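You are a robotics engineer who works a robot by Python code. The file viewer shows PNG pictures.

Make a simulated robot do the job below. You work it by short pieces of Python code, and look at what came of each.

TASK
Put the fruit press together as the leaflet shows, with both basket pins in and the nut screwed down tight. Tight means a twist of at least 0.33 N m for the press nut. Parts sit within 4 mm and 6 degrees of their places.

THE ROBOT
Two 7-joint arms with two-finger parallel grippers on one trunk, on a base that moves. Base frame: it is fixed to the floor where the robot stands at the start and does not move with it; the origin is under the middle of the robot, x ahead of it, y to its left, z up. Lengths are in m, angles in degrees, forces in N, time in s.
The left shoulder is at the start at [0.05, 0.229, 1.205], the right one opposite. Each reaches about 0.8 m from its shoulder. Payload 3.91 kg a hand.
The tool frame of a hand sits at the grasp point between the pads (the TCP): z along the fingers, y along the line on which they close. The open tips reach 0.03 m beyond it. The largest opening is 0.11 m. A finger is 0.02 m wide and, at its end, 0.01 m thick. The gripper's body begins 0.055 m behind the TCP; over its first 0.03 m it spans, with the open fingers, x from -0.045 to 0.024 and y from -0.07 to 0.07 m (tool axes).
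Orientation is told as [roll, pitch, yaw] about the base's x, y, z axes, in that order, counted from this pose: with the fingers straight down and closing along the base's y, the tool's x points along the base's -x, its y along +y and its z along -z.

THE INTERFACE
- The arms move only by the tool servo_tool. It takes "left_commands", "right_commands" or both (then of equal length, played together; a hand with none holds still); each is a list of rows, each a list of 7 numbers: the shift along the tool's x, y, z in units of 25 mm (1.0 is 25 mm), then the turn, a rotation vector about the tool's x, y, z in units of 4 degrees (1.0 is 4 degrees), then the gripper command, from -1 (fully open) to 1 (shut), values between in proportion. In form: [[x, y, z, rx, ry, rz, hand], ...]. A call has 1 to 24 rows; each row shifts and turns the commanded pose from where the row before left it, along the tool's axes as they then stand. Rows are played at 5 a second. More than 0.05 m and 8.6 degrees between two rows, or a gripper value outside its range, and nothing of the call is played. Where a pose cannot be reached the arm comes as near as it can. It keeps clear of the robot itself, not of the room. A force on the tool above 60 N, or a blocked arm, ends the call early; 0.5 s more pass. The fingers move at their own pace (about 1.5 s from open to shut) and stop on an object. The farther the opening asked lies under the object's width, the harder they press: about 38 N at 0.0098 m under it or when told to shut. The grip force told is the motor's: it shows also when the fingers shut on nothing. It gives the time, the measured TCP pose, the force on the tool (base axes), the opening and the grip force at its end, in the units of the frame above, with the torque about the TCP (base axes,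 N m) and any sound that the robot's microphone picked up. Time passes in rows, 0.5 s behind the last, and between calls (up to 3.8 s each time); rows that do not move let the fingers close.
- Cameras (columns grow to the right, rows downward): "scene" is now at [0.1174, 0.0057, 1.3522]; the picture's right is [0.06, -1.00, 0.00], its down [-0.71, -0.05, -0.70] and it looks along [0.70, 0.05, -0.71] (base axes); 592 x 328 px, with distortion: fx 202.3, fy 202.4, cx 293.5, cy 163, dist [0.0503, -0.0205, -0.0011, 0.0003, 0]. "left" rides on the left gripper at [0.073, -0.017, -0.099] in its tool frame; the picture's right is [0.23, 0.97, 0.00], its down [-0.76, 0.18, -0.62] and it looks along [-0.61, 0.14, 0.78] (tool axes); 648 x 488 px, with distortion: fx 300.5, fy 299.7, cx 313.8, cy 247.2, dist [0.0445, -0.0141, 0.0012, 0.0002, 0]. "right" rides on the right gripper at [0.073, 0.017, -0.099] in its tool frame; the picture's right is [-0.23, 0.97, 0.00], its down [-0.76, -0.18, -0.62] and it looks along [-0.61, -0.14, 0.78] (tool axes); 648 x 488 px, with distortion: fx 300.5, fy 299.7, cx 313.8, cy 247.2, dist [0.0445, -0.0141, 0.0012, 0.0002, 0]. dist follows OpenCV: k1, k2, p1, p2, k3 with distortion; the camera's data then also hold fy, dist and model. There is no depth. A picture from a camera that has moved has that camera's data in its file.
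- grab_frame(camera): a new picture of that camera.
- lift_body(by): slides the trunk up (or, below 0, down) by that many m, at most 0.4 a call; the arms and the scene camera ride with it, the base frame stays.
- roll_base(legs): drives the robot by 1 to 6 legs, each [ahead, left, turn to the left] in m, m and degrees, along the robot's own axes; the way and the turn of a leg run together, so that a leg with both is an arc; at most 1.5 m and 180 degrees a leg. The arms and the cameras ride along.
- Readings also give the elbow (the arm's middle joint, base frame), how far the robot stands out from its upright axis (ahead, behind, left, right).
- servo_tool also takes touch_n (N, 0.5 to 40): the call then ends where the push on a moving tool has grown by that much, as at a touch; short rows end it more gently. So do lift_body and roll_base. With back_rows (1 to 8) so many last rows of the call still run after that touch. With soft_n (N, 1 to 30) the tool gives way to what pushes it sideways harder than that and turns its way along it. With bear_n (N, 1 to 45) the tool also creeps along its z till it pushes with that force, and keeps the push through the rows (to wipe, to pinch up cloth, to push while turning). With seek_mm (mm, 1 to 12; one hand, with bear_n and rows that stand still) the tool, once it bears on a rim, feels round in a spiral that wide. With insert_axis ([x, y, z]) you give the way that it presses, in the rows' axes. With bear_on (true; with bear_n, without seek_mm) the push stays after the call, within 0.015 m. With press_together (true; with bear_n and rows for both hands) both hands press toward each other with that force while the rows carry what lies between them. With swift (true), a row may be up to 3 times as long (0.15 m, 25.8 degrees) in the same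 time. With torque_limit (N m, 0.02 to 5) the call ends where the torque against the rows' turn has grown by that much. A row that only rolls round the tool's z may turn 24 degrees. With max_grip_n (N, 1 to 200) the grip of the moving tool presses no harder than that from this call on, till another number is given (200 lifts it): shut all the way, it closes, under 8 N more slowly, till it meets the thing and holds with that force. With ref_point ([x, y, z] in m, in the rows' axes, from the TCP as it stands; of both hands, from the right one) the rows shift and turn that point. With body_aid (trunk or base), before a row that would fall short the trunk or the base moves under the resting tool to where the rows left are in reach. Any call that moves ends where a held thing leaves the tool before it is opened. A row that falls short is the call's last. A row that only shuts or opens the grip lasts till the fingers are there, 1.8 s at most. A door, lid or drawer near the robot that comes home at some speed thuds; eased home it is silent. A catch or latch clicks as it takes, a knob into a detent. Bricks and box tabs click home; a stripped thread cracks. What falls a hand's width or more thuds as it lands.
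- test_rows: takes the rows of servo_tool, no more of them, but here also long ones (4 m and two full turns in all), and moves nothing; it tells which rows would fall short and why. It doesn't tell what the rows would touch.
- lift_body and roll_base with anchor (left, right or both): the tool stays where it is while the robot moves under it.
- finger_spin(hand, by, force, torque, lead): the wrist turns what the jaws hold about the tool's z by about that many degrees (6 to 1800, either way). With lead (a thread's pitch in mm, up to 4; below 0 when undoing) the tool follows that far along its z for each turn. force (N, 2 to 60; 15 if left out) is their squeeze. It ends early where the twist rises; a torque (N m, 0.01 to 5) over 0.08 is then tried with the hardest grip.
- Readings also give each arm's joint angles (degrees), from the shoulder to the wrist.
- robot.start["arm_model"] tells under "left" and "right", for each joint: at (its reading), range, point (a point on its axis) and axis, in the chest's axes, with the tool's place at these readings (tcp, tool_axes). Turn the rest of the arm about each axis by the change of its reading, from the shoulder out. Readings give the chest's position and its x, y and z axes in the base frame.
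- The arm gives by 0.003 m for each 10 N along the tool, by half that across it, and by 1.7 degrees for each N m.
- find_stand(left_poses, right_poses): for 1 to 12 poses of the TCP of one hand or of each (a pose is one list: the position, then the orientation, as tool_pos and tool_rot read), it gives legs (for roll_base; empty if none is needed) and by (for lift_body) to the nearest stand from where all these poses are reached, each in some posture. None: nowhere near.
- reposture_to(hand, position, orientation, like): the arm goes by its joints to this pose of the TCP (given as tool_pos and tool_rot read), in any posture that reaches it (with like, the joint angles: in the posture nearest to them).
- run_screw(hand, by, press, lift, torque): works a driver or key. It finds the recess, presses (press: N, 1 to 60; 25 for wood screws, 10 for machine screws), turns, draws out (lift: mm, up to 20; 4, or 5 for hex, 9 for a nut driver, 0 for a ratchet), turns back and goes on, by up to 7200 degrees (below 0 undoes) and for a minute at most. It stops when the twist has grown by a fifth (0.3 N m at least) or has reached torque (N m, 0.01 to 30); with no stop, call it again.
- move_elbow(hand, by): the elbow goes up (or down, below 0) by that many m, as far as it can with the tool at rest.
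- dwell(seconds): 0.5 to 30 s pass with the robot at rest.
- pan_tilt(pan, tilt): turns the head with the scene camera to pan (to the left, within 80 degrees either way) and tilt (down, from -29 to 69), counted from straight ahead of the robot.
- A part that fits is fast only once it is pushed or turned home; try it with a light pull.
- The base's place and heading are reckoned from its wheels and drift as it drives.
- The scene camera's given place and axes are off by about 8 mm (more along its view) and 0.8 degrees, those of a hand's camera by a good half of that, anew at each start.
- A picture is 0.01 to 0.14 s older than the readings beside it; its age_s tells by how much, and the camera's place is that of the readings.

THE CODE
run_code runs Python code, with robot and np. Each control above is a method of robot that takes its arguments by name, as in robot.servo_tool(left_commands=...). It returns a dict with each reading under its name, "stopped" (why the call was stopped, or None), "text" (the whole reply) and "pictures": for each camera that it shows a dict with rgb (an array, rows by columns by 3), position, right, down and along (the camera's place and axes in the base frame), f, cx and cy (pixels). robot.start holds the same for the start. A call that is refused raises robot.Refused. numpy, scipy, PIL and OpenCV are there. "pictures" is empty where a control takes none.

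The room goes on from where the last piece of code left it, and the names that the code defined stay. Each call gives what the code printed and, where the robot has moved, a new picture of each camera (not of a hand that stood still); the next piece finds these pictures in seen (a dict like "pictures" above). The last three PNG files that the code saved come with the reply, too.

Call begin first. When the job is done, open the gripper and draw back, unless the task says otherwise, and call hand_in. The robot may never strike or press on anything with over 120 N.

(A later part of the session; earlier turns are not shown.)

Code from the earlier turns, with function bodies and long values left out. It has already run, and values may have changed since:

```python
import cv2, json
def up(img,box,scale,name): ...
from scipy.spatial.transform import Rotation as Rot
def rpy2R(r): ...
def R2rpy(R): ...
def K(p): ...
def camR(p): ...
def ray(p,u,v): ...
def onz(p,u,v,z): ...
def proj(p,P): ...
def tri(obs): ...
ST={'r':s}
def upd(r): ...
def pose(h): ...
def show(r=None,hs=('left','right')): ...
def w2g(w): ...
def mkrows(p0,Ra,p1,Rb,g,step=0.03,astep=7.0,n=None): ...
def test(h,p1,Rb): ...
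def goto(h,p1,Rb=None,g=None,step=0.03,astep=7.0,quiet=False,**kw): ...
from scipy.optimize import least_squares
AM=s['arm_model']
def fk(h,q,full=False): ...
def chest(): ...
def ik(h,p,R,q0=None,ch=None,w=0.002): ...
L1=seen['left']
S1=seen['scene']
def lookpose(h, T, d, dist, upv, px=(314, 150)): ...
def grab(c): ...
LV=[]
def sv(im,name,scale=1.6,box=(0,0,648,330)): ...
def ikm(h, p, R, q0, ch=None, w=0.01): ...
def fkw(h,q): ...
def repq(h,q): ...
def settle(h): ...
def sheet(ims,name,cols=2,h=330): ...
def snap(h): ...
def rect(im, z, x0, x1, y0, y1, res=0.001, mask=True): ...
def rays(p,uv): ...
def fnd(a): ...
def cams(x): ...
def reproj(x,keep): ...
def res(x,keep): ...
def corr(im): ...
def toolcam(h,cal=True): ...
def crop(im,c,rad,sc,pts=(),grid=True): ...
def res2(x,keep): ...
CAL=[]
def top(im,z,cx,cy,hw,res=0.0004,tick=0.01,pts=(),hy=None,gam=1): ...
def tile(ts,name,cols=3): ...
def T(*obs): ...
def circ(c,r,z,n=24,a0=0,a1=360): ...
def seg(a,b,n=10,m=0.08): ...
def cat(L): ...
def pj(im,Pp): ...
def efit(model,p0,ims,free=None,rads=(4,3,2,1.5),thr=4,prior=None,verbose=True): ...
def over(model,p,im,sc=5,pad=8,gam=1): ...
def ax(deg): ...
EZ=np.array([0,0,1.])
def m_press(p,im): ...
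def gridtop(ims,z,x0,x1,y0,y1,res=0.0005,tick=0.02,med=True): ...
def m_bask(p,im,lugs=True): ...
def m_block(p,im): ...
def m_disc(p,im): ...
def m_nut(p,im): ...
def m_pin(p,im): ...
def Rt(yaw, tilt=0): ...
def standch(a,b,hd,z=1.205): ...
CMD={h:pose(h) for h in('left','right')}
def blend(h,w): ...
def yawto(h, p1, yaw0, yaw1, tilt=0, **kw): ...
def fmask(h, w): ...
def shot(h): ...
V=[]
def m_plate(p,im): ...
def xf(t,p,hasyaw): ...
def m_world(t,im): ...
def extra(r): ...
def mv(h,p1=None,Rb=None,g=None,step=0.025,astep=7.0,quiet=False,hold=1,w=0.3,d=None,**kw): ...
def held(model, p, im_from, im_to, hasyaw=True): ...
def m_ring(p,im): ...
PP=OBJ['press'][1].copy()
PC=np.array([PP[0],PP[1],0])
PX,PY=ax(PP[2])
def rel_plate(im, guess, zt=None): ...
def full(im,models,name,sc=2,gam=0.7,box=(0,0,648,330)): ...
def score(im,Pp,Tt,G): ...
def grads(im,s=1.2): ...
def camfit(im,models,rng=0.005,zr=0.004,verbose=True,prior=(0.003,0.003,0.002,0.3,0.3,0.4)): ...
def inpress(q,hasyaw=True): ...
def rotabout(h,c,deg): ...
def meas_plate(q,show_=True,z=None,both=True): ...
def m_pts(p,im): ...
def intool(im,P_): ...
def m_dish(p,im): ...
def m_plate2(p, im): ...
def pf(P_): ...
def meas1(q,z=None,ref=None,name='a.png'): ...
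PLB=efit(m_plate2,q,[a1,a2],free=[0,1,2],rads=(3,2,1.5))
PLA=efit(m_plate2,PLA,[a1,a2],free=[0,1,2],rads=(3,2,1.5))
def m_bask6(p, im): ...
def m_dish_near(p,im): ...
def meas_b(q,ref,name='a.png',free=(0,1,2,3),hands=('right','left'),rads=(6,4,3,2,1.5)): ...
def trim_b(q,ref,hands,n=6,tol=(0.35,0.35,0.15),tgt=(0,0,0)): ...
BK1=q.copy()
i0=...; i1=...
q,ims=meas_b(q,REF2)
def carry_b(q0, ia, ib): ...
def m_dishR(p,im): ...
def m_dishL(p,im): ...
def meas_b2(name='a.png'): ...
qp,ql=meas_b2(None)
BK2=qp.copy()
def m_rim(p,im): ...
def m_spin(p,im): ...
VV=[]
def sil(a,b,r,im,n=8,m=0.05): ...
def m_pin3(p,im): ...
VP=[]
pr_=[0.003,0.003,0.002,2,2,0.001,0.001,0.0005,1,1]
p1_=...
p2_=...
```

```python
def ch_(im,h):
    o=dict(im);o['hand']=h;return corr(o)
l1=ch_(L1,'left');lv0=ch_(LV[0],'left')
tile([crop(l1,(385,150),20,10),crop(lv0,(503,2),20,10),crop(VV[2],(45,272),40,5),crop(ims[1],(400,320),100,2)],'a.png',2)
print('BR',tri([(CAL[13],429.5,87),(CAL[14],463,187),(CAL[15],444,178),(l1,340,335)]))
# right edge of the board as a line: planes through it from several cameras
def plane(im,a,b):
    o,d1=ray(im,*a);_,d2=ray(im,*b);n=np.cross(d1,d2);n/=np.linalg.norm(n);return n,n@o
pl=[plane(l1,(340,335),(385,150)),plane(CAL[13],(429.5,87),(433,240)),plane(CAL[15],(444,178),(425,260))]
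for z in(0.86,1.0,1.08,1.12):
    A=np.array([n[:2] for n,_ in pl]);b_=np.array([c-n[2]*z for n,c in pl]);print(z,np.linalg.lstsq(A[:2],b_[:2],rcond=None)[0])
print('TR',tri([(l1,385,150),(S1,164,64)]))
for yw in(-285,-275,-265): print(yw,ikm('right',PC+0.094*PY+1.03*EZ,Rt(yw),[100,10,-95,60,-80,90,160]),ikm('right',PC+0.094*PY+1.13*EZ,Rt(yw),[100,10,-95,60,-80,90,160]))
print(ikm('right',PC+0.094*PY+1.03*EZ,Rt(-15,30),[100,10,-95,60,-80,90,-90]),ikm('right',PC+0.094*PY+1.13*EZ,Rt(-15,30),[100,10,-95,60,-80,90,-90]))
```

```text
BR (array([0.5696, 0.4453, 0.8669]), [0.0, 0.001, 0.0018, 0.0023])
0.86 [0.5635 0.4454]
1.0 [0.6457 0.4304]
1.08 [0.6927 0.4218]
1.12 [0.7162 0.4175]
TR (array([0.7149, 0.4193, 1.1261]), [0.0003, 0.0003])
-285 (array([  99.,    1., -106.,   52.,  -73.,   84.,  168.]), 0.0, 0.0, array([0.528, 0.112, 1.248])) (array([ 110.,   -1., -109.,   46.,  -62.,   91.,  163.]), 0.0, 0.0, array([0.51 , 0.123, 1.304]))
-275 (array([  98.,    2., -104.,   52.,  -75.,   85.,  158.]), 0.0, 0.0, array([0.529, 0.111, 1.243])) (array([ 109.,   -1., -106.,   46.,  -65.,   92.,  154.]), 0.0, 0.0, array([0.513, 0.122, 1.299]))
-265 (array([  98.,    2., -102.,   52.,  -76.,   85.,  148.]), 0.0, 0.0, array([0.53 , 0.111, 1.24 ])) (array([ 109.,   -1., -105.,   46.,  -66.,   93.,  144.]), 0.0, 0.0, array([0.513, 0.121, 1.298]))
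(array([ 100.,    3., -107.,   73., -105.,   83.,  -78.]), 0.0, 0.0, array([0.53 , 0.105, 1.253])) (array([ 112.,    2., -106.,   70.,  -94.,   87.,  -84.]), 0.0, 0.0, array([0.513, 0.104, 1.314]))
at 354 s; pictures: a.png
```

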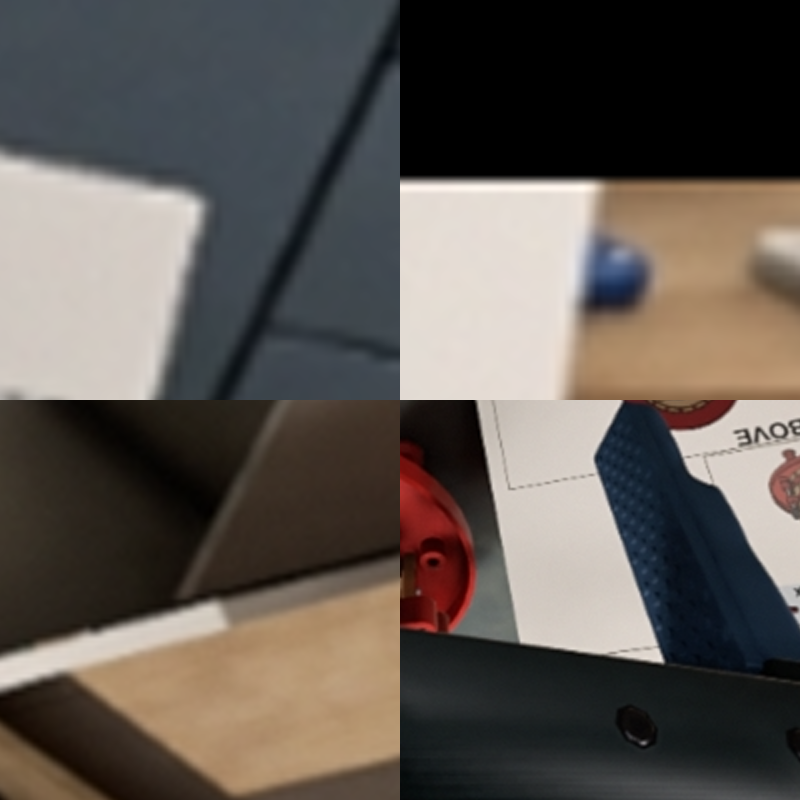

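```python
def boxpts(x,y,z,n=7): return np.array(np.meshgrid(np.linspace(*x,n),np.linspace(*y,n),np.linspace(*z,n))).reshape(3,-1).T
def grip_pts(w):
    L={'body':boxpts((-0.024,0.024),(-0.07,0.07),(-0.115,-0.055),13),'box':boxpts((-0.045,-0.024),(-0.022,0.022),(-0.11,-0.055)),'cam':boxpts((0.045,0.098),(-0.01,0.044),(-0.125,-0.078))}
    L['wrist']=np.array([[0.048*np.cos(a),0.048*np.sin(a),z] for a in np.linspace(0,6.28,24) for z in np.linspace(-0.25,-0.115,12)])
    L['fing']=np.vstack([boxpts((-0.01,0.01),(sg*w/2,sg*(w/2+0.01)),(0.0,0.0325)) for sg in(-1,1)]+[boxpts((-0.01,0.01),(sg*w/2,sg*(w/2+0.02)),(-0.055,0.0)) for sg in(-1,1)])
    return L
LB=np.array([0.5635,0.4454,0.86]);LT=np.array([0.715,0.419,1.126]);LH=np.linalg.norm(LT-LB);lv=(LT-LB)/LH;lu=np.array([0.19,0.982,0]);lu-=lv*(lu@lv);lu/=np.linalg.norm(lu)
def clear(p,R,w):
    o={}
    for k,Q in grip_pts(w).items():
        X_=p+Q@R.T;d=X_-LB;a=np.clip(d@lu,0,0.43);b_=np.clip(d@lv,0,LH);dl=np.linalg.norm(d-a[:,None]*lu-b_[:,None]*lv,axis=1).min()
        rr=np.linalg.norm((X_-PC)[:,:2],axis=1);ds=np.hypot(np.maximum(rr-0.007,0),np.maximum(X_[:,2]-1.064,0)).min()
        db=np.hypot(np.maximum(np.abs(rr-0.077)-0.005,0),np.maximum(X_[:,2]-0.997,0)).min()
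        o[k]=(int(dl*1e3),int(ds*1e3),int(db*1e3))
    return o
TIP=np.array([0,0,0.0325])
for yw,tl in((-15,25),(0,25),(15,25),(30,25),(15,30)):
    for dz in(0,0.03,0.06):
        R_=Rt(yw,tl);print(yw,tl,dz,clear(PC+0.094*PY+(1.007+dz)*EZ-R_@TIP,R_,0.03))
```

```text
-15 25 0 {'body': (13, 38, 79), 'box': (33, 74, 99), 'cam': (73, 116, 98), 'wrist': (61, 103, 132), 'fing': (17, 52, 5)}
-15 25 0.03 {'body': (28, 63, 109), 'box': (38, 91, 129), 'cam': (88, 126, 123), 'wrist': (80, 127, 161), 'fing': (18, 52, 35)}
-15 25 0.06 {'body': (44, 89, 139), 'box': (54, 113, 159), 'cam': (103, 141, 150), 'wrist': (104, 153, 190), 'fing': (21, 62, 65)}
0 25 0 {'body': (26, 28, 79), 'box': (34, 70, 99), 'cam': (86, 98, 87), 'wrist': (70, 91, 127), 'fing': (22, 48, 5)}
0 25 0.03 {'body': (41, 52, 109), 'box': (40, 88, 129), 'cam': (100, 109, 113), 'wrist': (87, 117, 156), 'fing': (21, 48, 35)}
0 25 0.06 {'body': (56, 79, 139), 'box': (56, 111, 159), 'cam': (115, 127, 140), 'wrist': (110, 144, 186), 'fing': (26, 56, 65)}
15 25 0 {'body': (39, 15, 79), 'box': (36, 68, 99), 'cam': (100, 78, 75), 'wrist': (77, 80, 124), 'fing': (26, 40, 5)}
15 25 0.03 {'body': (52, 43, 109), 'box': (44, 86, 129), 'cam': (113, 92, 103), 'wrist': (94, 107, 154), 'fing': (26, 44, 35)}
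15 25 0.06 {'body': (66, 72, 139), 'box': (59, 110, 159), 'cam': (126, 112, 132), 'wrist': (116, 135, 184), 'fing': (29, 53, 65)}
30 25 0 {'body': (50, 12, 79), 'box': (40, 68, 99), 'cam': (113, 58, 69), 'wrist': (82, 70, 123), 'fing': (31, 34, 5)}
30 25 0.03 {'body': (62, 42, 109), 'box': (49, 87, 129), 'cam': (125, 75, 98), 'wrist': (98, 98, 153), 'fing': (33, 43, 35)}
30 25 0.06 {'body': (74, 72, 139), 'box': (63, 110, 159), 'cam': (137, 97, 128), 'wrist': (120, 127, 183), 'fing': (30, 54, 65)}
15 30 0 {'body': (45, 13, 73), 'box': (42, 64, 97), 'cam': (102, 80, 66), 'wrist': (87, 78, 115), 'fing': (26, 39, 5)}
15 30 0.03 {'body': (58, 39, 103), 'box': (51, 83, 127), 'cam': (115, 91, 93), 'wrist': (102, 104, 145), 'fing': (28, 42, 35)}
15 30 0.06 {'body': (72, 68, 133), 'box': (65, 107, 157), 'cam': (129, 109, 121), 'wrist': (122, 130, 175), 'fing': (29, 51, 65)}
at 354 s; pictures: none, as the robot has not moved
```

```python
def pin_approach(p_):
    R_=Rt(-150,25);tcp=np.r_[p_[:2],p_[2]-0.013]-R_@TIP
    mv('right',tcp+0.06*EZ,R_,g=w2g(0.045),quiet=True)
    mv('right',tcp+0.028*EZ,step=0.01,hold=2)
    im=shot('right');q=efit(m_pin3,p_,[im],free=[0,1],rads=(6,4,3,2),prior=pr_)
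    print('head top in tool',intool(im,q[:3]),'wanted',TIP+R_.T@np.array([0,0,0.013-0.028]))
    tile([over(m_pin3,q,im,sc=8,pad=30,gam=0.7)],'a.png',1);return im,q
im,q=pin_approach(p1_)
```

```text
t 358.1 stopped: None
  right [0.4442, -0.2059, 1.0239] [-0.2, -25.1, -150.0] F [0.4, 0.7, 0.0] T [0.03, 0.02, 0.01] w 0.0455 g 0.0 J [45.8, 111.3, -59.4, 120.1, -83.9, 97.8, -3.6]
fit [ 0.432  -0.2133  0.9807  0.0886  0.2824  0.0077  0.0086  0.0034  0.036
  0.08  ] n 50 med 0.3
head top in tool [ 0.0063 -0.0002  0.0447] wanted [0.0063 0.     0.0461]
at 358 s; pictures: scene, right, a.png
```

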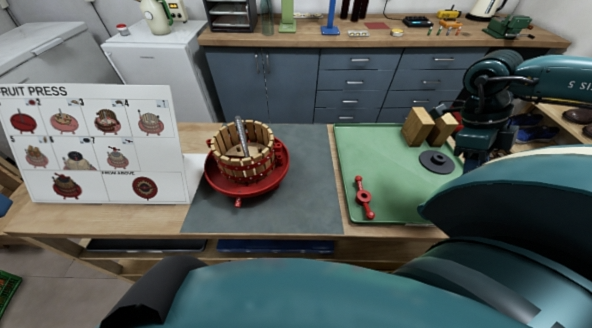

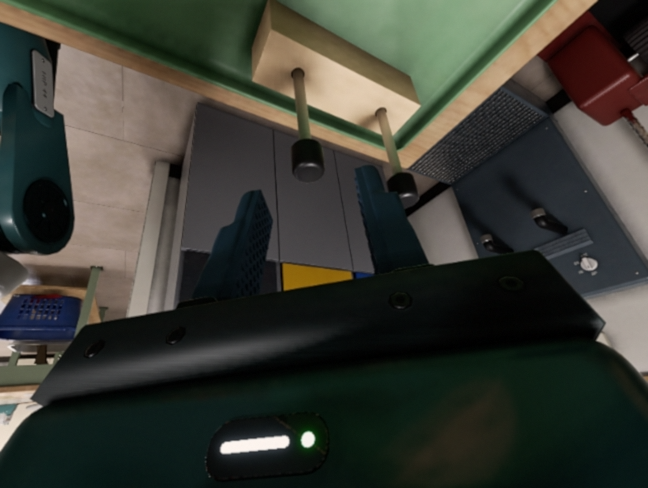

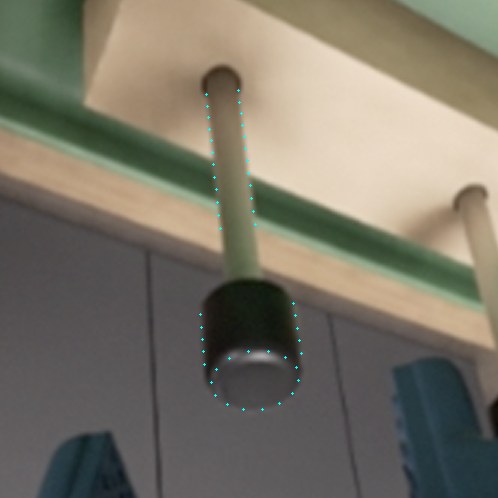

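```python
mv('right',d=[0,0,-0.027],step=0.005,touch_n=3,hold=2)
ia=shot('right');qa=efit(m_pin3,q,[ia],free=[0,1],rads=(6,4,3,2),prior=pr_)
mv('right',g=w2g(0.003),max_grip_n=30,hold=6)
ib=shot('right');qb=efit(m_pin3,qa,[ib],free=[0,1],rads=(6,4,3,2),prior=pr_)
r=mv('right',d=[0,0,0.05],step=0.004,touch_n=5,hold=2)
ic=shot('right')
tile([crop(i_,(305,150),100,3) for i_ in(ia,ib,ic)],'a.png',3)
```

```text
t 359.9 stopped: None
  right [0.4435, -0.2073, 0.9981] [-0.2, -25.1, -150.0] F [0.5, 0.2, -0.6] T [-0.03, -0.02, -0.02] w 0.0455 g 0.1 J [44.0, 109.7, -62.2, 119.5, -86.4, 93.9, -2.7]
fit [ 0.4314 -0.2132  0.9807  0.0886  0.2824  0.0077  0.0086  0.0034  0.036
  0.08  ] n 49 med 0.28
t 362.5 stopped: None
  right [0.4435, -0.2073, 0.9981] [-0.2, -25.1, -150.0] F [0.4, 0.7, 0.3] T [-0.03, -0.01, -0.01] w 0.0161 g 29.7 J [44.0, 109.7, -62.2, 119.5, -86.4, 93.9, -2.7]
fit [ 0.4316 -0.2134  0.9807  0.0886  0.2824  0.0077  0.0086  0.0034  0.036
  0.08  ] n 31 med 0.28
t 365.7 stopped: None
  right [0.4444, -0.2073, 1.0483] [-0.2, -25.1, -150.0] F [0.5, -1.4, -0.5] T [0.02, 0.01, 0.01] w 0.0161 g 29.5 J [46.1, 112.3, -55.3, 119.5, -81.6, 101.5, -4.5]
at 366 s; pictures: scene, right, a.png
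```

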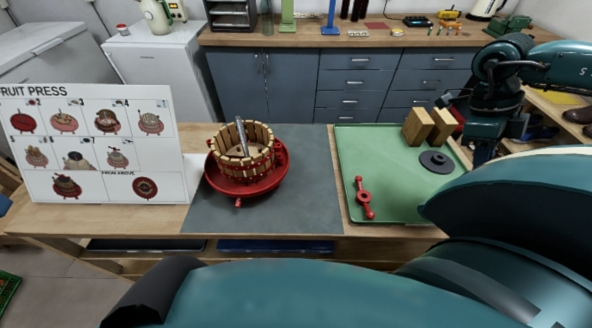

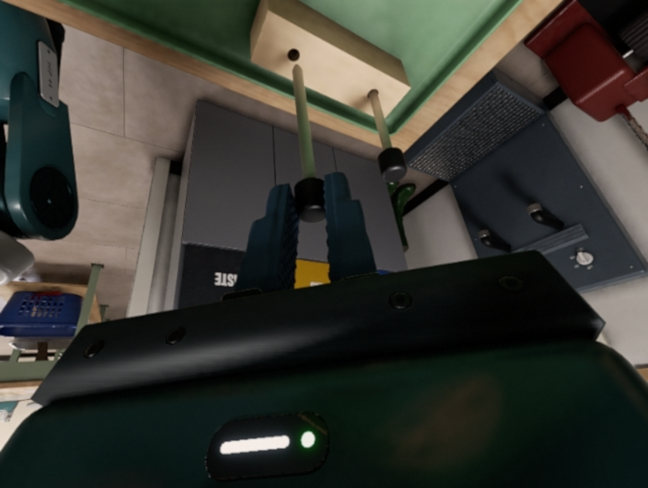

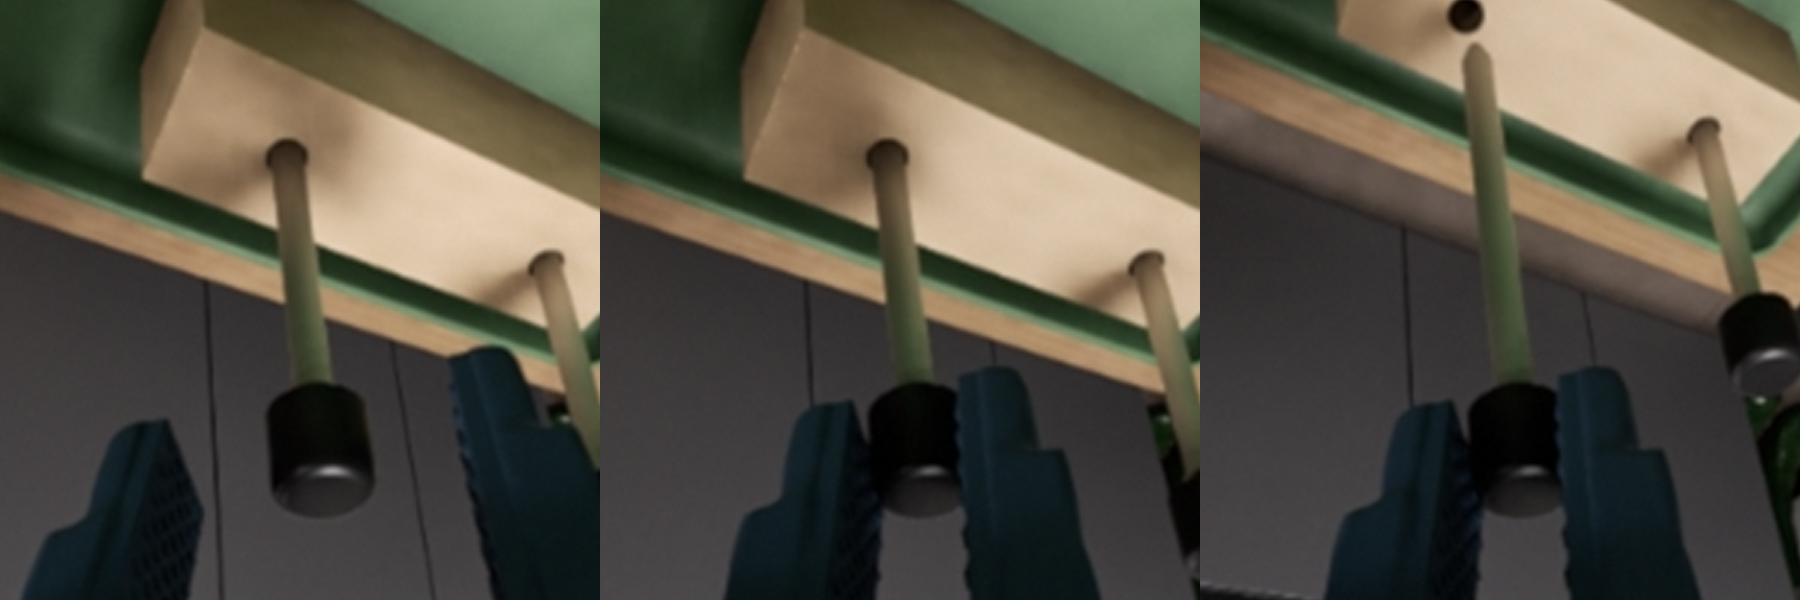

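```python
def pin_in_cam(ib,qb,tip_px):
    Rc_=camR(ib);hd=Rc_.T@(qb[:3]-ib['position']);u=Rc_.T@np.array([np.radians(qb[3]),np.radians(qb[4]),-1.]);u/=np.linalg.norm(u)
    x_=cv2.undistortPoints(np.array([[tip_px]],float),K(ib),np.array(ib['dist'])).ravel();d=np.r_[x_,1];d/=np.linalg.norm(d)
    (t,L_),*_=np.linalg.lstsq(np.c_[d,-u],hd,rcond=None);print('length',L_,'miss',np.linalg.norm(t*d-hd-L_*u));return hd,t*d
HD,TP=pin_in_cam(ib,qb,(296.7,65.0))
REF3=[(m_rim,PP),(m_spin,PP),(m_bask6,BK1),(m_bask6,BK2)]
def lugpos(sg):
    B=BK1 if sg>0 else BK2;ex,ey=ax(B[2]);return np.r_[B[:2],0]+0.0939*ey+(0.9412+0.0402)*EZ
def meas_pin(sg,name='a.png'):
    a=camfit(shot('right'),REF3,rng=0.004,zr=0.003,verbose=False);hd=a['position']+camR(a)@HD;tp=a['position']+camR(a)@TP;L_=lugpos(sg)
    e=tp-L_;u=(tp-hd)/np.linalg.norm(tp-hd)
    print('tip-lug PX,PY,z mm',np.array([e@PX,e@PY,e[2]]).round(4)*1e3,'lean deg',np.degrees([u@PX,u@PY]).round(2),'corr',(a['dt'][:3]*1e3).round(1))
    if name: full(a,REF3+[(m_pts,[tp,hd])],name)
    return e,u,a
R_=Rt(0,25)
off=ic['tR'].T@(ic['position']+camR(ic)@TP-ic['tp']);print('tip in tool',off)
mv('right',d=[0,0,0.08],quiet=True)
mv('right',[0.54,-0.02,1.15],Rt(-70,25),quiet=True)
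mv('right',[0.55,0.22,1.17],R_,quiet=True)
tg=lugpos(1)-R_@off
mv('right',tg+0.045*EZ-0.08*PX,R_,quiet=True)
mv('right',tg+0.02*EZ,R_,step=0.01)
e,u,a=meas_pin(1)
```

```text
length 0.11533485738678644 miss 0.0005366474956539125
tip in tool [0.0442 0.0007 0.1253]
   >> ['right hand out of reach, approached as far as the arm can: row 1 (row 1: joint 1, 2 at its end (1 is at the shoulder); short by 0.01 m and 0.0 degrees)']
   >> ['right hand out of reach, approached as far as the arm can: row 1 (row 1: joint 1, 2 at its end (1 is at the shoulder); short by 0.009 m and 0.0 degrees)']
t 373.9 stopped: None
  right [0.5548, 0.2342, 1.1692] [0.3, -25.0, -0.6] F [0.0, -1.6, -0.5] T [0.02, 0.01, -0.01] w 0.0161 g 29.8 J [-65.5, 146.5, 90.9, 118.3, -89.9, 96.8, -81.6]
tip-lug PX,PY,z mm [ -76.8 -158.1   54.8] lean deg [-0.15  0.5 ] corr [-0.3  0.8  0. ]
at 374 s; pictures: scene, right, a.png
```

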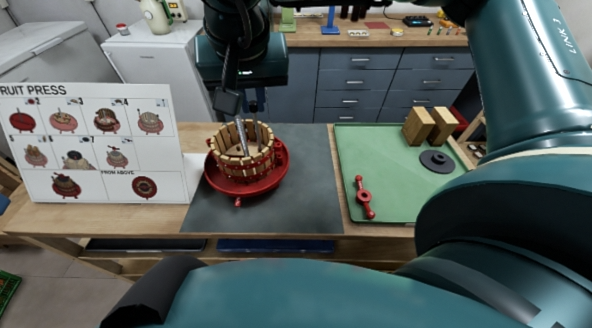

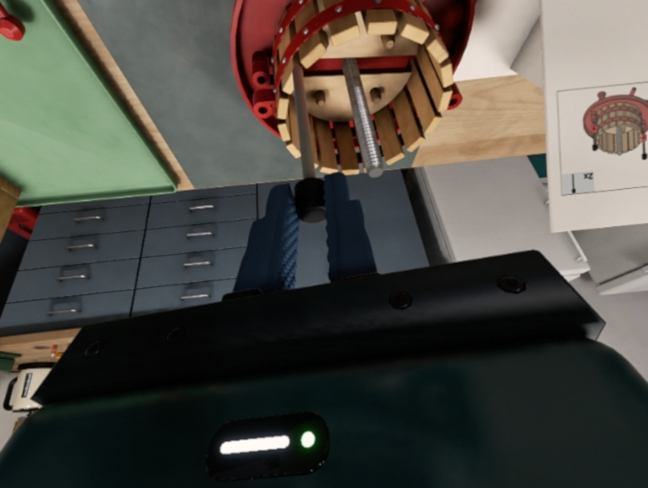

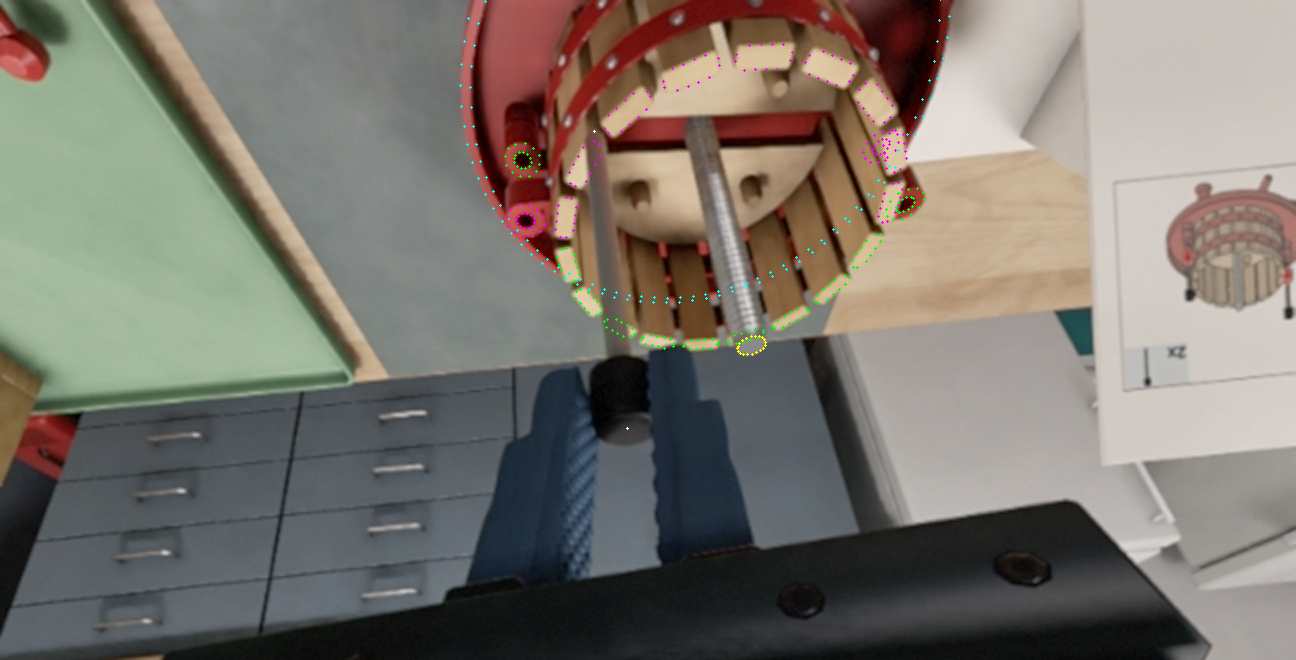

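```python
_mv1=mv
def mv(*a,**k):
    r=_mv1(*a,**k)
    if 'out of reach' in r['text'] or 'blocked' in r['text']: raise RuntimeError('short or blocked')
    return r
mv('right',[0.53,0.05,1.17],Rt(-40,25))
mv('right',[0.55,-0.12,1.15],Rt(-60,25))
for q0_ in([100,90,-90,110,-85,95,-80],[0,95,0,110,-85,95,-80]): print(ik('right',*CMD['right'],q0=q0_,w=0.02))
```

```text
t 376.1 stopped: None
  right [0.5313, 0.0496, 1.1714] [-0.4, -25.1, -39.6] F [0.8, -0.5, 0.1] T [0.03, -0.01, -0.02] w 0.0161 g 29.0 J [-38.2, 121.5, 65.0, 132.1, -79.1, 101.9, -60.6]
t 378.3 stopped: None
  right [0.5501, -0.12, 1.1511] [-0.6, -25.0, -59.3] F [-0.7, 0.0, -0.6] T [-0.02, -0.03, -0.02] w 0.0161 g 29.0 J [-2.1, 93.5, 25.8, 126.4, -97.8, 115.6, -75.4]
(array([ 16.8, 112.8,  -3.5, 126.6, -88.1,  95.2, -74.4]), 0.0001, 0.0, array([ 0.29 , -0.256,  1.324]))
(array([ 17.4, 105.8,  -0.3, 126.6, -91.4, 102.4, -74.4]), 0.0, 0.0, array([ 0.302, -0.265,  1.291]))
at 378 s; pictures: scene, right
```

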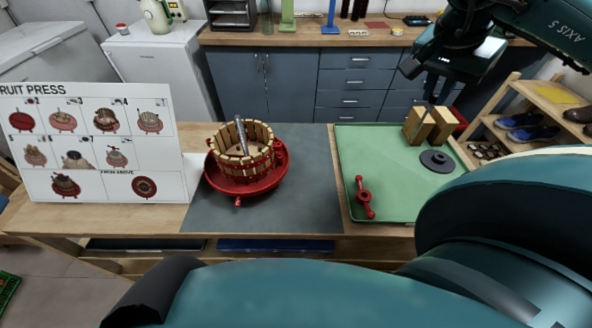

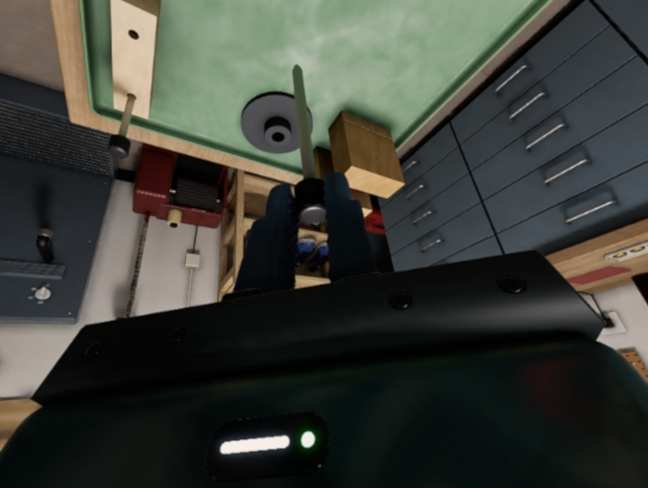

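```python
Pg_=np.array([0.62,-0.06,1.16]);Rg_=Rt(-50,25)
qg=ikm('right',Pg_,Rg_,[110,70,-90,110,-85,95,-80]);print(qg)
qa_=np.array(ST['r']['right_joint angles'])
for t in(0.25,0.5,0.75): p_,R_,pts=fkw('right',qa_+(qg[0]-qa_)*t);print(p_,R_[:,2],pts[3])
r=upd(robot.reposture_to(hand='right',position=[float(x) for x in Pg_],orientation=[float(x) for x in R2rpy(Rg_)],like=[float(x) for x in qg[0]]));show(r,('right',));print(extra(r));CMD['right']=pose('right')
```

```text
(array([ 124.,   73., -104.,  116.,  -98.,  109.,  -80.]), 0.0, 0.0, array([ 0.395, -0.234,  1.261]))
[ 0.56   -0.1143  1.1289] [ 0.1803 -0.2682 -0.9463] [ 0.3329 -0.2689  1.2043]
[ 0.5798 -0.0865  1.1189] [ 0.1844 -0.1991 -0.9625] [ 0.3588 -0.2587  1.194 ]
[ 0.6014 -0.0587  1.1293] [ 0.2173 -0.2171 -0.9516] [ 0.3877 -0.2441  1.2141]
Traceback (most recent call last):
  File "code91", line 6, in <module>
    r=upd(robot.reposture_to(hand='right',position=[float(x) for x in Pg_],orientation=[float(x) for x in R2rpy(Rg_)],like=[float(x) for x in qg[0]]));show(r,('right',));print(extra(r));CMD['right']=pose('right')
          ~~~~~~~~~~~~~~~~~~^^^^^^^^^^^^^^^^^^^^^^^^^^^^^^^^^^^^^^^^^^^^^^^^^^^^^^^^^^^^^^^^^^^^^^^^^^^^^^^^^^^^^^^^^^^^^^^^^^^^^^^^^^^^^^^^^^^^^^^^^
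Refused: it found no way there; nothing moved
at 378 s; pictures: scene
```

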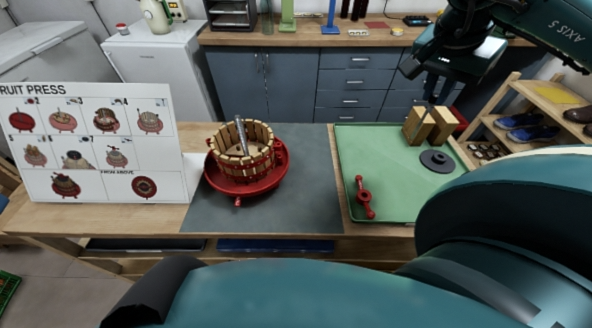

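```python
mv('right',[0.58,-0.10,1.15],Rt(-30,20))
qa_=np.array(ST['r']['right_joint angles'])
Pg_=np.array([0.62,-0.04,1.15]);Rg_=Rt(-20,15)
qg=ikm('right',Pg_,Rg_,[100,65,-90,110,-85,95,-100]);print(qg)
for t in(0.25,0.5,0.75): p_,R_,pts=fkw('right',qa_+(qg[0]-qa_)*t);print(p_,R_[:,2],pts[3])
try:
    r=upd(robot.reposture_to(hand='right',position=[float(x) for x in Pg_],orientation=[float(x) for x in R2rpy(Rg_)],like=[float(x) for x in qg[0]]));show(r,('right',));print(extra(r));CMD['right']=pose('right')
except robot.Refused as e_: print(e_)
```

```text
t 379.9 stopped: None
  right [0.5795, -0.0988, 1.1508] [0.0, -20.1, -30.0] F [-0.4, 0.0, -1.3] T [0.01, 0.02, -0.01] w 0.0161 g 28.6 J [-1.3, 92.7, 25.6, 122.4, -94.5, 104.2, -105.8]
(array([ 115.,   77.,  -94.,  114.,  -90.,  102., -110.]), 0.0, 0.0, array([ 0.388, -0.241,  1.243]))
[ 0.5846 -0.0943  1.1334] [ 0.2574 -0.0868 -0.9624] [ 0.3314 -0.2692  1.2066]
[ 0.5948 -0.0725  1.1238] [ 0.2279 -0.0212 -0.9735] [ 0.3505 -0.2621  1.197 ]
[ 0.6067 -0.0485  1.1278] [ 0.2154 -0.0178 -0.9764] [ 0.374  -0.2514  1.2084]
it found no way there; nothing moved
at 380 s; pictures: scene, right
```

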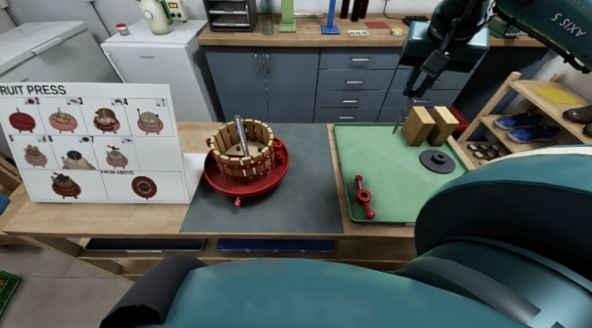

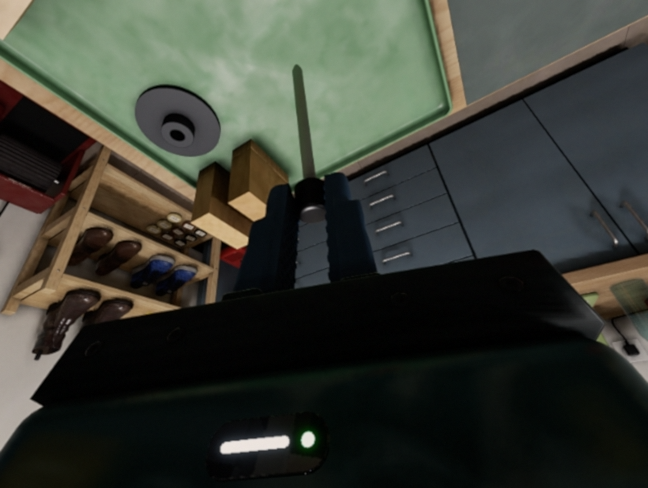

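```python
mv('right',[0.62,-0.10,1.07],Rt(-25,15))
r=upd(robot.move_elbow(hand='right',by=-0.07));show(r,('right',));print(extra(r),r['right_elbow'])
```

```text
t 381.1 stopped: None
  right [0.6186, -0.0989, 1.0724] [-0.1, -15.1, -24.8] F [0.4, 0.1, -0.3] T [0.03, -0.03, -0.01] w 0.0161 g 29.5 J [-13.3, 98.2, 17.9, 115.6, -94.8, 84.7, -112.2]
t 382.9 stopped: None
  right [0.6186, -0.0985, 1.072] [-0.2, -15.1, -24.8] F [-1.0, -0.3, -0.9] T [0.01, 0.01, 0.02] w 0.0161 g 29.1 J [-40.3, 94.1, 49.1, 115.4, -97.4, 90.8, -112.9]
['right hand out of reach, approached as far as the arm can: row 1'] [0.3442, -0.2662, 1.2204]
at 383 s; pictures: scene, right
```

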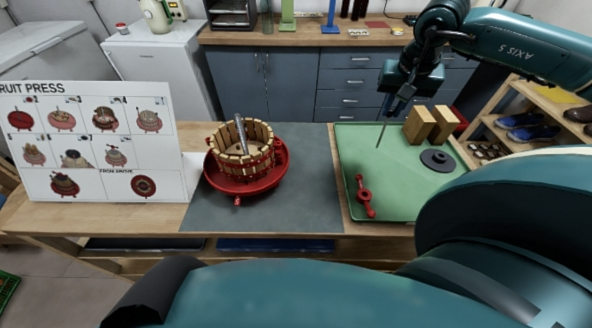

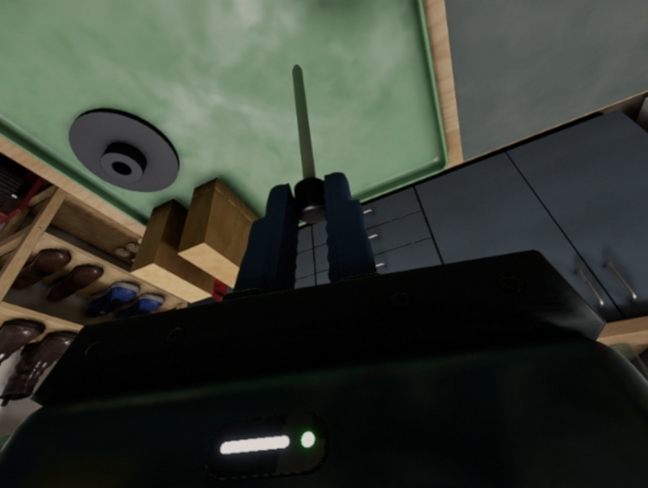

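```python
CMD['right']=pose('right')
r=upd(robot.move_elbow(hand='right',by=0.04));show(r,('right',))
mv('right',[0.55,-0.20,1.13],Rt(-90,0),step=0.015)
print(ST['r']['right_elbow'])
r=upd(robot.move_elbow(hand='right',by=-0.05));show(r,('right',));print(extra(r),r['right_elbow'])
```

```text
t 384.2 stopped: None
  right [0.6197, -0.0979, 1.072] [-0.1, -15.2, -25.0] F [-1.0, -0.6, -0.5] T [0.03, -0.02, 0.0] w 0.0161 g 29.2 J [-8.1, 101.8, 11.5, 115.4, -92.1, 81.9, -112.1]
t 386.7 stopped: None
  right [0.5517, -0.1996, 1.1288] [-0.2, 0.3, -90.0] F [-0.3, -0.3, -0.8] T [-0.01, -0.03, -0.01] w 0.0161 g 29.0 J [-54.2, 81.8, 79.5, 104.2, -88.2, 115.5, -68.6]
[0.2946, -0.2817, 1.1878]
t 387.2 stopped: None
  right [0.5517, -0.1994, 1.1287] [-0.2, 0.3, -89.9] F [0.2, 0.0, -0.4] T [-0.01, 0.02, -0.01] w 0.0161 g 29.0 J [-54.1, 81.8, 79.4, 104.3, -88.2, 115.5, -68.7]
['right hand out of reach, approached as far as the arm can: row 1'] [0.2946, -0.2817, 1.1878]
at 387 s; pictures: scene, right
```

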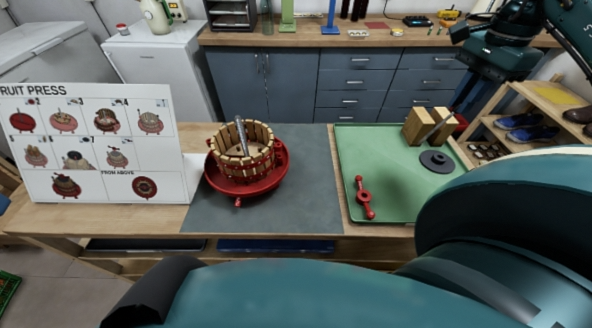

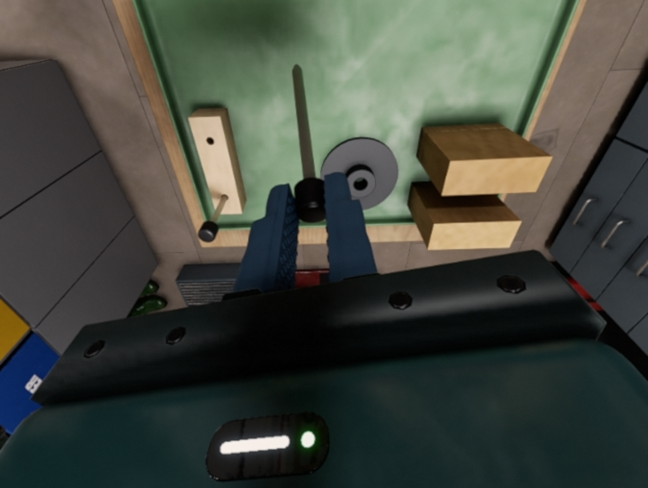

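```python
def repq(h,q):
    p,R,_=fkw(h,np.array(q,float))
    r=upd(robot.reposture_to(hand=h,position=[float(x) for x in p],orientation=[float(x) for x in R2rpy(R)],like=[float(x) for x in q]));show(r,(h,));CMD[h]=pose(h);return r
CMD['right']=pose('right')
def ikfix(h,p,R,q0,j,val):
    c,C=chest(); pl=C.T@(np.array(p)-c); Rl=C.T@R;rg=np.array(AM[h]['range'])
    def f(q):
        a,B=fk(h,q); return np.r_[(a-pl)*10,Rot.from_matrix(B@Rl.T).as_rotvec()*2,0.02*(q[j]-val)]
    r=least_squares(f,np.clip(q0,rg[:,0]+1,rg[:,1]-1),bounds=(rg[:,0],rg[:,1]),x_scale=50);return r.x.round(1),round(r.cost,5)
qq_=np.array(ST['r']['right_joint angles'])
for P_,j1 in(([0.56,-0.18,1.06],-30),([0.59,-0.16,1.06],0),([0.62,-0.13,1.06],30),([0.64,-0.09,1.06],60),([0.65,-0.05,1.07],85)):
    qq_,c_=ikfix('right',P_,Rt(-90,0),qq_,0,j1);print(P_,qq_,c_,fkw('right',qq_)[2][3])
```

```text
[0.56, -0.18, 1.06] [-30.   76.9  47.9 108.8 -95.6 109.8 -66.1] 0.0 [ 0.2932 -0.2766  1.1503]
[0.59, -0.16, 1.06] [ -0.   78.8  17.7 104.8 -96.8 109.7 -63.7] 0.0 [ 0.3274 -0.2677  1.1511]
[0.62, -0.13, 1.06] [  30.    72.9   -9.4  101.1 -101.4  113.6  -61. ] 0.0 [ 0.3687 -0.2469  1.1336]
[0.64, -0.09, 1.06] [ 60.   74.9 -46.   99.5 -95.2 105.8 -54.7] 0.0 [ 0.3926 -0.2409  1.17  ]
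[0.65, -0.05, 1.07] [ 85.   72.  -74.   98.9 -89.8 101.4 -48.9] 0.0 [ 0.4154 -0.2282  1.2009]
at 387 s; pictures: none, as the robot has not moved
```

```python
mv('right',[0.57,-0.17,1.08],Rt(-90,0),step=0.015)
qq_=np.array(ST['r']['right_joint angles'])
for P_,j1 in(([0.58,-0.16,1.07],-15),([0.61,-0.14,1.07],25),([0.64,-0.09,1.07],60),([0.65,-0.05,1.08],90)):
    qq_,c_=ikfix('right',P_,Rt(-90,0),qq_,0,j1)
    try: repq('right',qq_)
    except robot.Refused as e_: print('refused',qq_)
```

```text
t 388.4 stopped: None
  right [0.5694, -0.1732, 1.0803] [0.2, 0.1, -90.0] F [-0.4, 0.1, -0.2] T [0.0, 0.0, 0.0] w 0.0161 g 29.0 J [-55.7, 83.2, 71.5, 107.1, -89.1, 105.8, -64.6]
t 390.4 stopped: None
  right [0.5798, -0.1602, 1.0693] [0.0, 0.2, -90.1] F [-0.5, -0.4, 0.4] T [-0.02, -0.03, 0.0] w 0.0161 g 29.2 J [-14.7, 81.6, 32.3, 106.6, -93.0, 109.0, -62.8]
t 392.3 stopped: None
  right [0.6084, -0.1415, 1.0711] [0.4, 0.4, -90.0] F [0.2, -0.2, -0.6] T [0.01, -0.02, 0.03] w 0.0161 g 28.7 J [27.0, 79.3, -7.5, 102.1, -95.6, 110.8, -61.3]
t 393.9 stopped: None
  right [0.6404, -0.0894, 1.0714] [0.1, 0.0, -90.0] F [0.1, -0.1, -0.1] T [0.01, 0.01, -0.01] w 0.0161 g 29.4 J [58.4, 73.8, -41.2, 99.2, -95.8, 109.1, -54.8]
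t 395.9 stopped: None
  right [0.6498, -0.0494, 1.0818] [0.1, 0.4, -89.6] F [1.1, 0.3, 0.3] T [-0.05, 0.01, -0.02] w 0.0161 g 28.7 J [88.2, 72.5, -76.6, 98.9, -88.5, 101.3, -49.4]
at 396 s; pictures: scene, right
```

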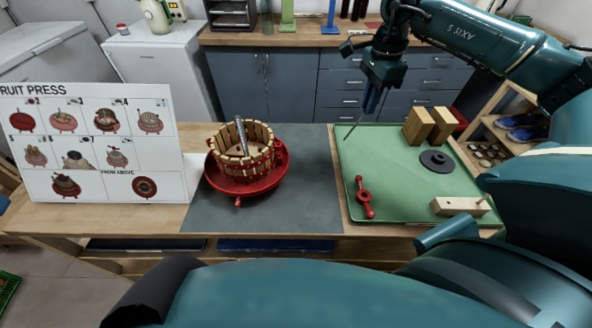

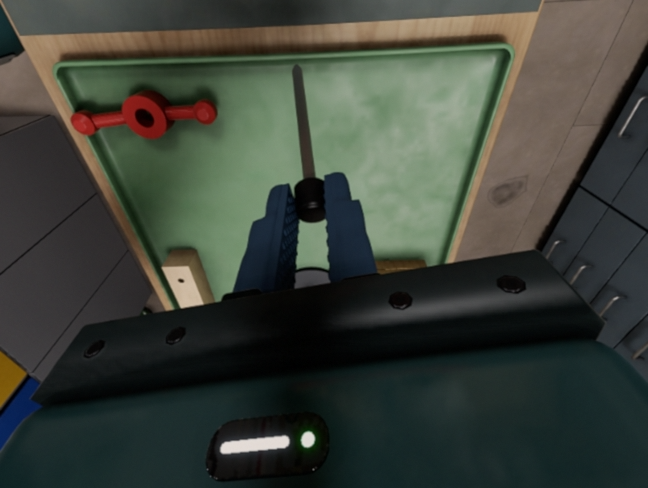

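```python
R_=Rt(0,25)
mv('right',[0.60,0.05,1.15],Rt(-30,20))
mv('right',[0.55,0.22,1.17],R_)
tg=lugpos(1)-R_@off;print(tg)
mv('right',tg+0.045*EZ-0.08*PX,R_)
mv('right',tg+0.035*EZ,R_,step=0.01)
mv('right',tg+0.012*EZ,R_,step=0.005,hold=2)
e,u,a=meas_pin(1)
```

```text
t 398.2 stopped: None
  right [0.6005, 0.0518, 1.147] [-0.5, -20.3, -30.4] F [-0.3, -0.1, -0.1] T [0.0, 0.03, -0.02] w 0.0161 g 29.5 J [104.8, 61.7, -83.5, 120.4, -94.2, 108.1, -79.7]
t 400.4 stopped: None
  right [0.5527, 0.2188, 1.168] [0.2, -24.9, -0.4] F [-0.2, -0.4, 0.2] T [-0.01, 0.02, -0.03] w 0.0161 g 29.5 J [108.7, 36.2, -83.4, 121.2, -92.5, 101.1, -81.9]
[0.6701 0.3679 1.1137]
   !! off by [ 0.0028 -0.0001 -0.0058]
t 402.3 stopped: None
  right [0.5956, 0.3886, 1.1529] [-0.1, -25.0, -0.3] F [0.4, 0.7, 0.8] T [0.04, -0.01, 0.01] w 0.0161 g 29.2 J [106.7, 5.2, -87.7, 85.0, -98.8, 97.1, -87.1]
t 404.3 stopped: None
  right [0.6699, 0.3672, 1.1478] [-0.2, -24.9, 0.3] F [-0.2, 0.0, -1.0] T [0.0, -0.01, -0.01] w 0.0161 g 29.8 J [104.9, 8.1, -89.5, 74.9, -101.1, 92.5, -100.0]
t 406.0 stopped: None
  right [0.6697, 0.3682, 1.1255] [-0.2, -24.9, 0.2] F [-0.2, 0.0, 0.2] T [-0.03, 0.03, 0.02] w 0.0161 g 29.0 J [103.0, 8.4, -90.7, 76.5, -102.5, 90.8, -98.5]
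tip-lug PX,PY,z mm [-1.  -0.2 11.5] lean deg [-0.12  0.07] corr [-0.3 -0.3  0.2]
at 406 s; pictures: scene, right, a.png
```

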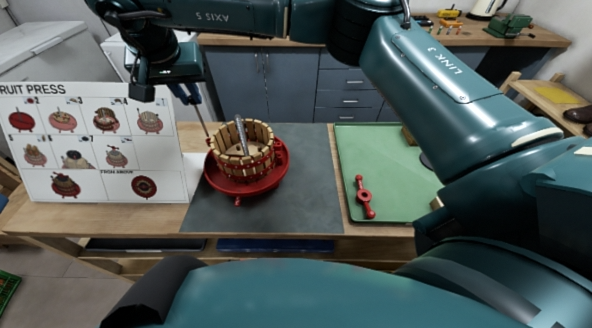

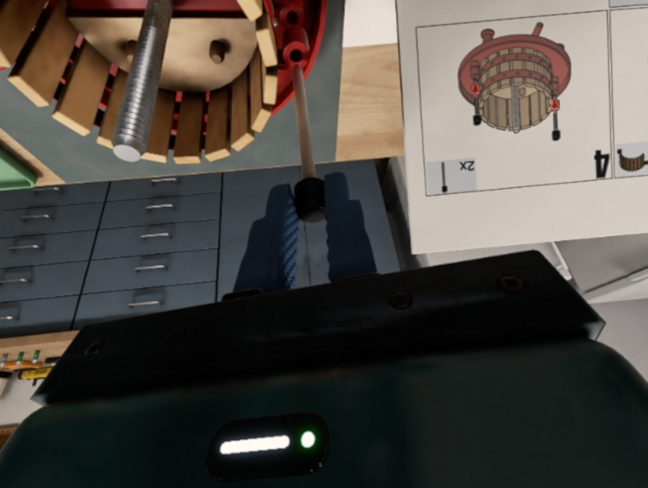

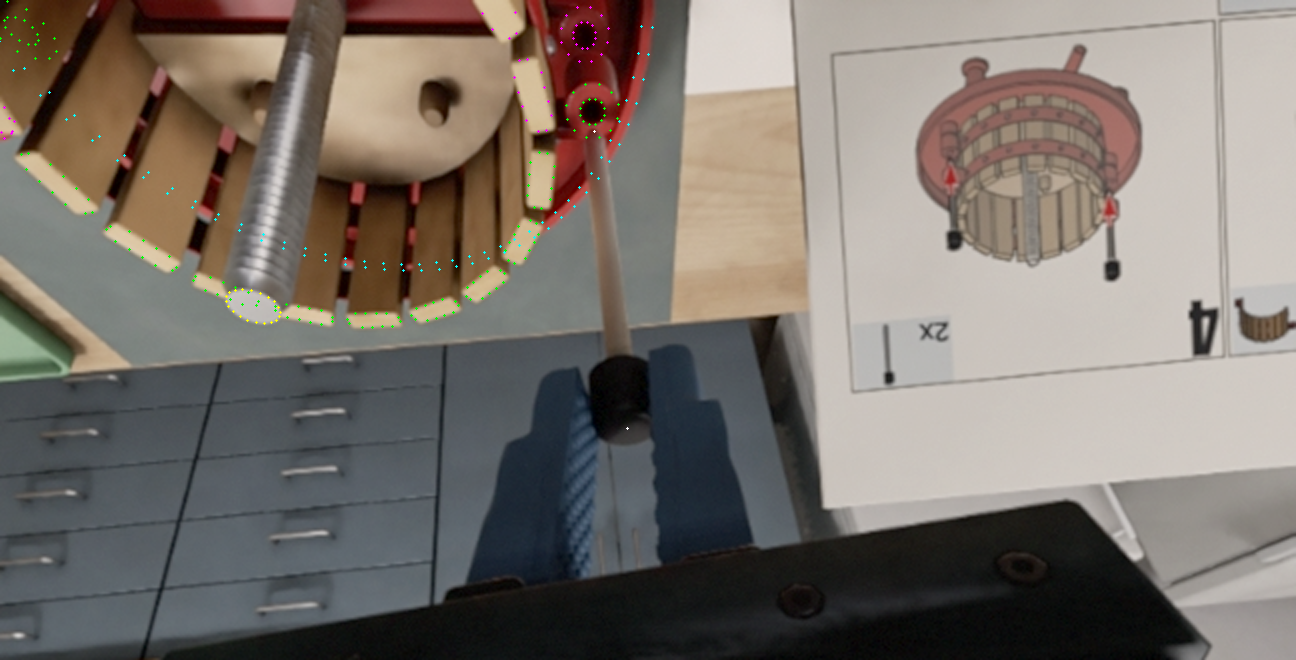

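```python
r=mv('right',d=0.0008*PX+0.0002*PY-0.0135*EZ,step=0.002,touch_n=2.5,w=0,hold=2)
e,u,a=meas_pin(1,None);c1=crop(a,(297,70),40,6)
if not r['stopped'] and np.linalg.norm(e[:2])<0.0018:
    r=mv('right',d=-e*[0.6,0.6,0]-0.020*EZ,step=0.002,touch_n=2.5,w=0,hold=2)
    e,u,a=meas_pin(1,'a.png')
tile([c1,crop(a,(297,70),40,6)],'b.png',2)
```

```text
>> ["stopped in row 7 (right hand): the force on the tool changed by as much as was asked; the commanded pose now lies on the row's line, as far along as the tool got"]
t 407.9 stopped: stopped in row 7 (right hand): the force on the tool changed by as much as was asked; the commanded pose now lies on the row's line, as far along as the tool got
  right [0.6712, 0.3681, 1.1156] [-0.1, -24.9, 0.2] F [0.1, 0.1, 0.3] T [0.07, -0.01, 0.01] w 0.0161 g 29.2 J [102.2, 8.6, -91.3, 76.7, -103.1, 90.0, -98.2]
tip-lug PX,PY,z mm [ 0.8 -0.2  3. ] lean deg [-0.2   0.15] corr [-0.2 -0.4  0.6]
at 408 s; pictures: scene, right, b.png
```

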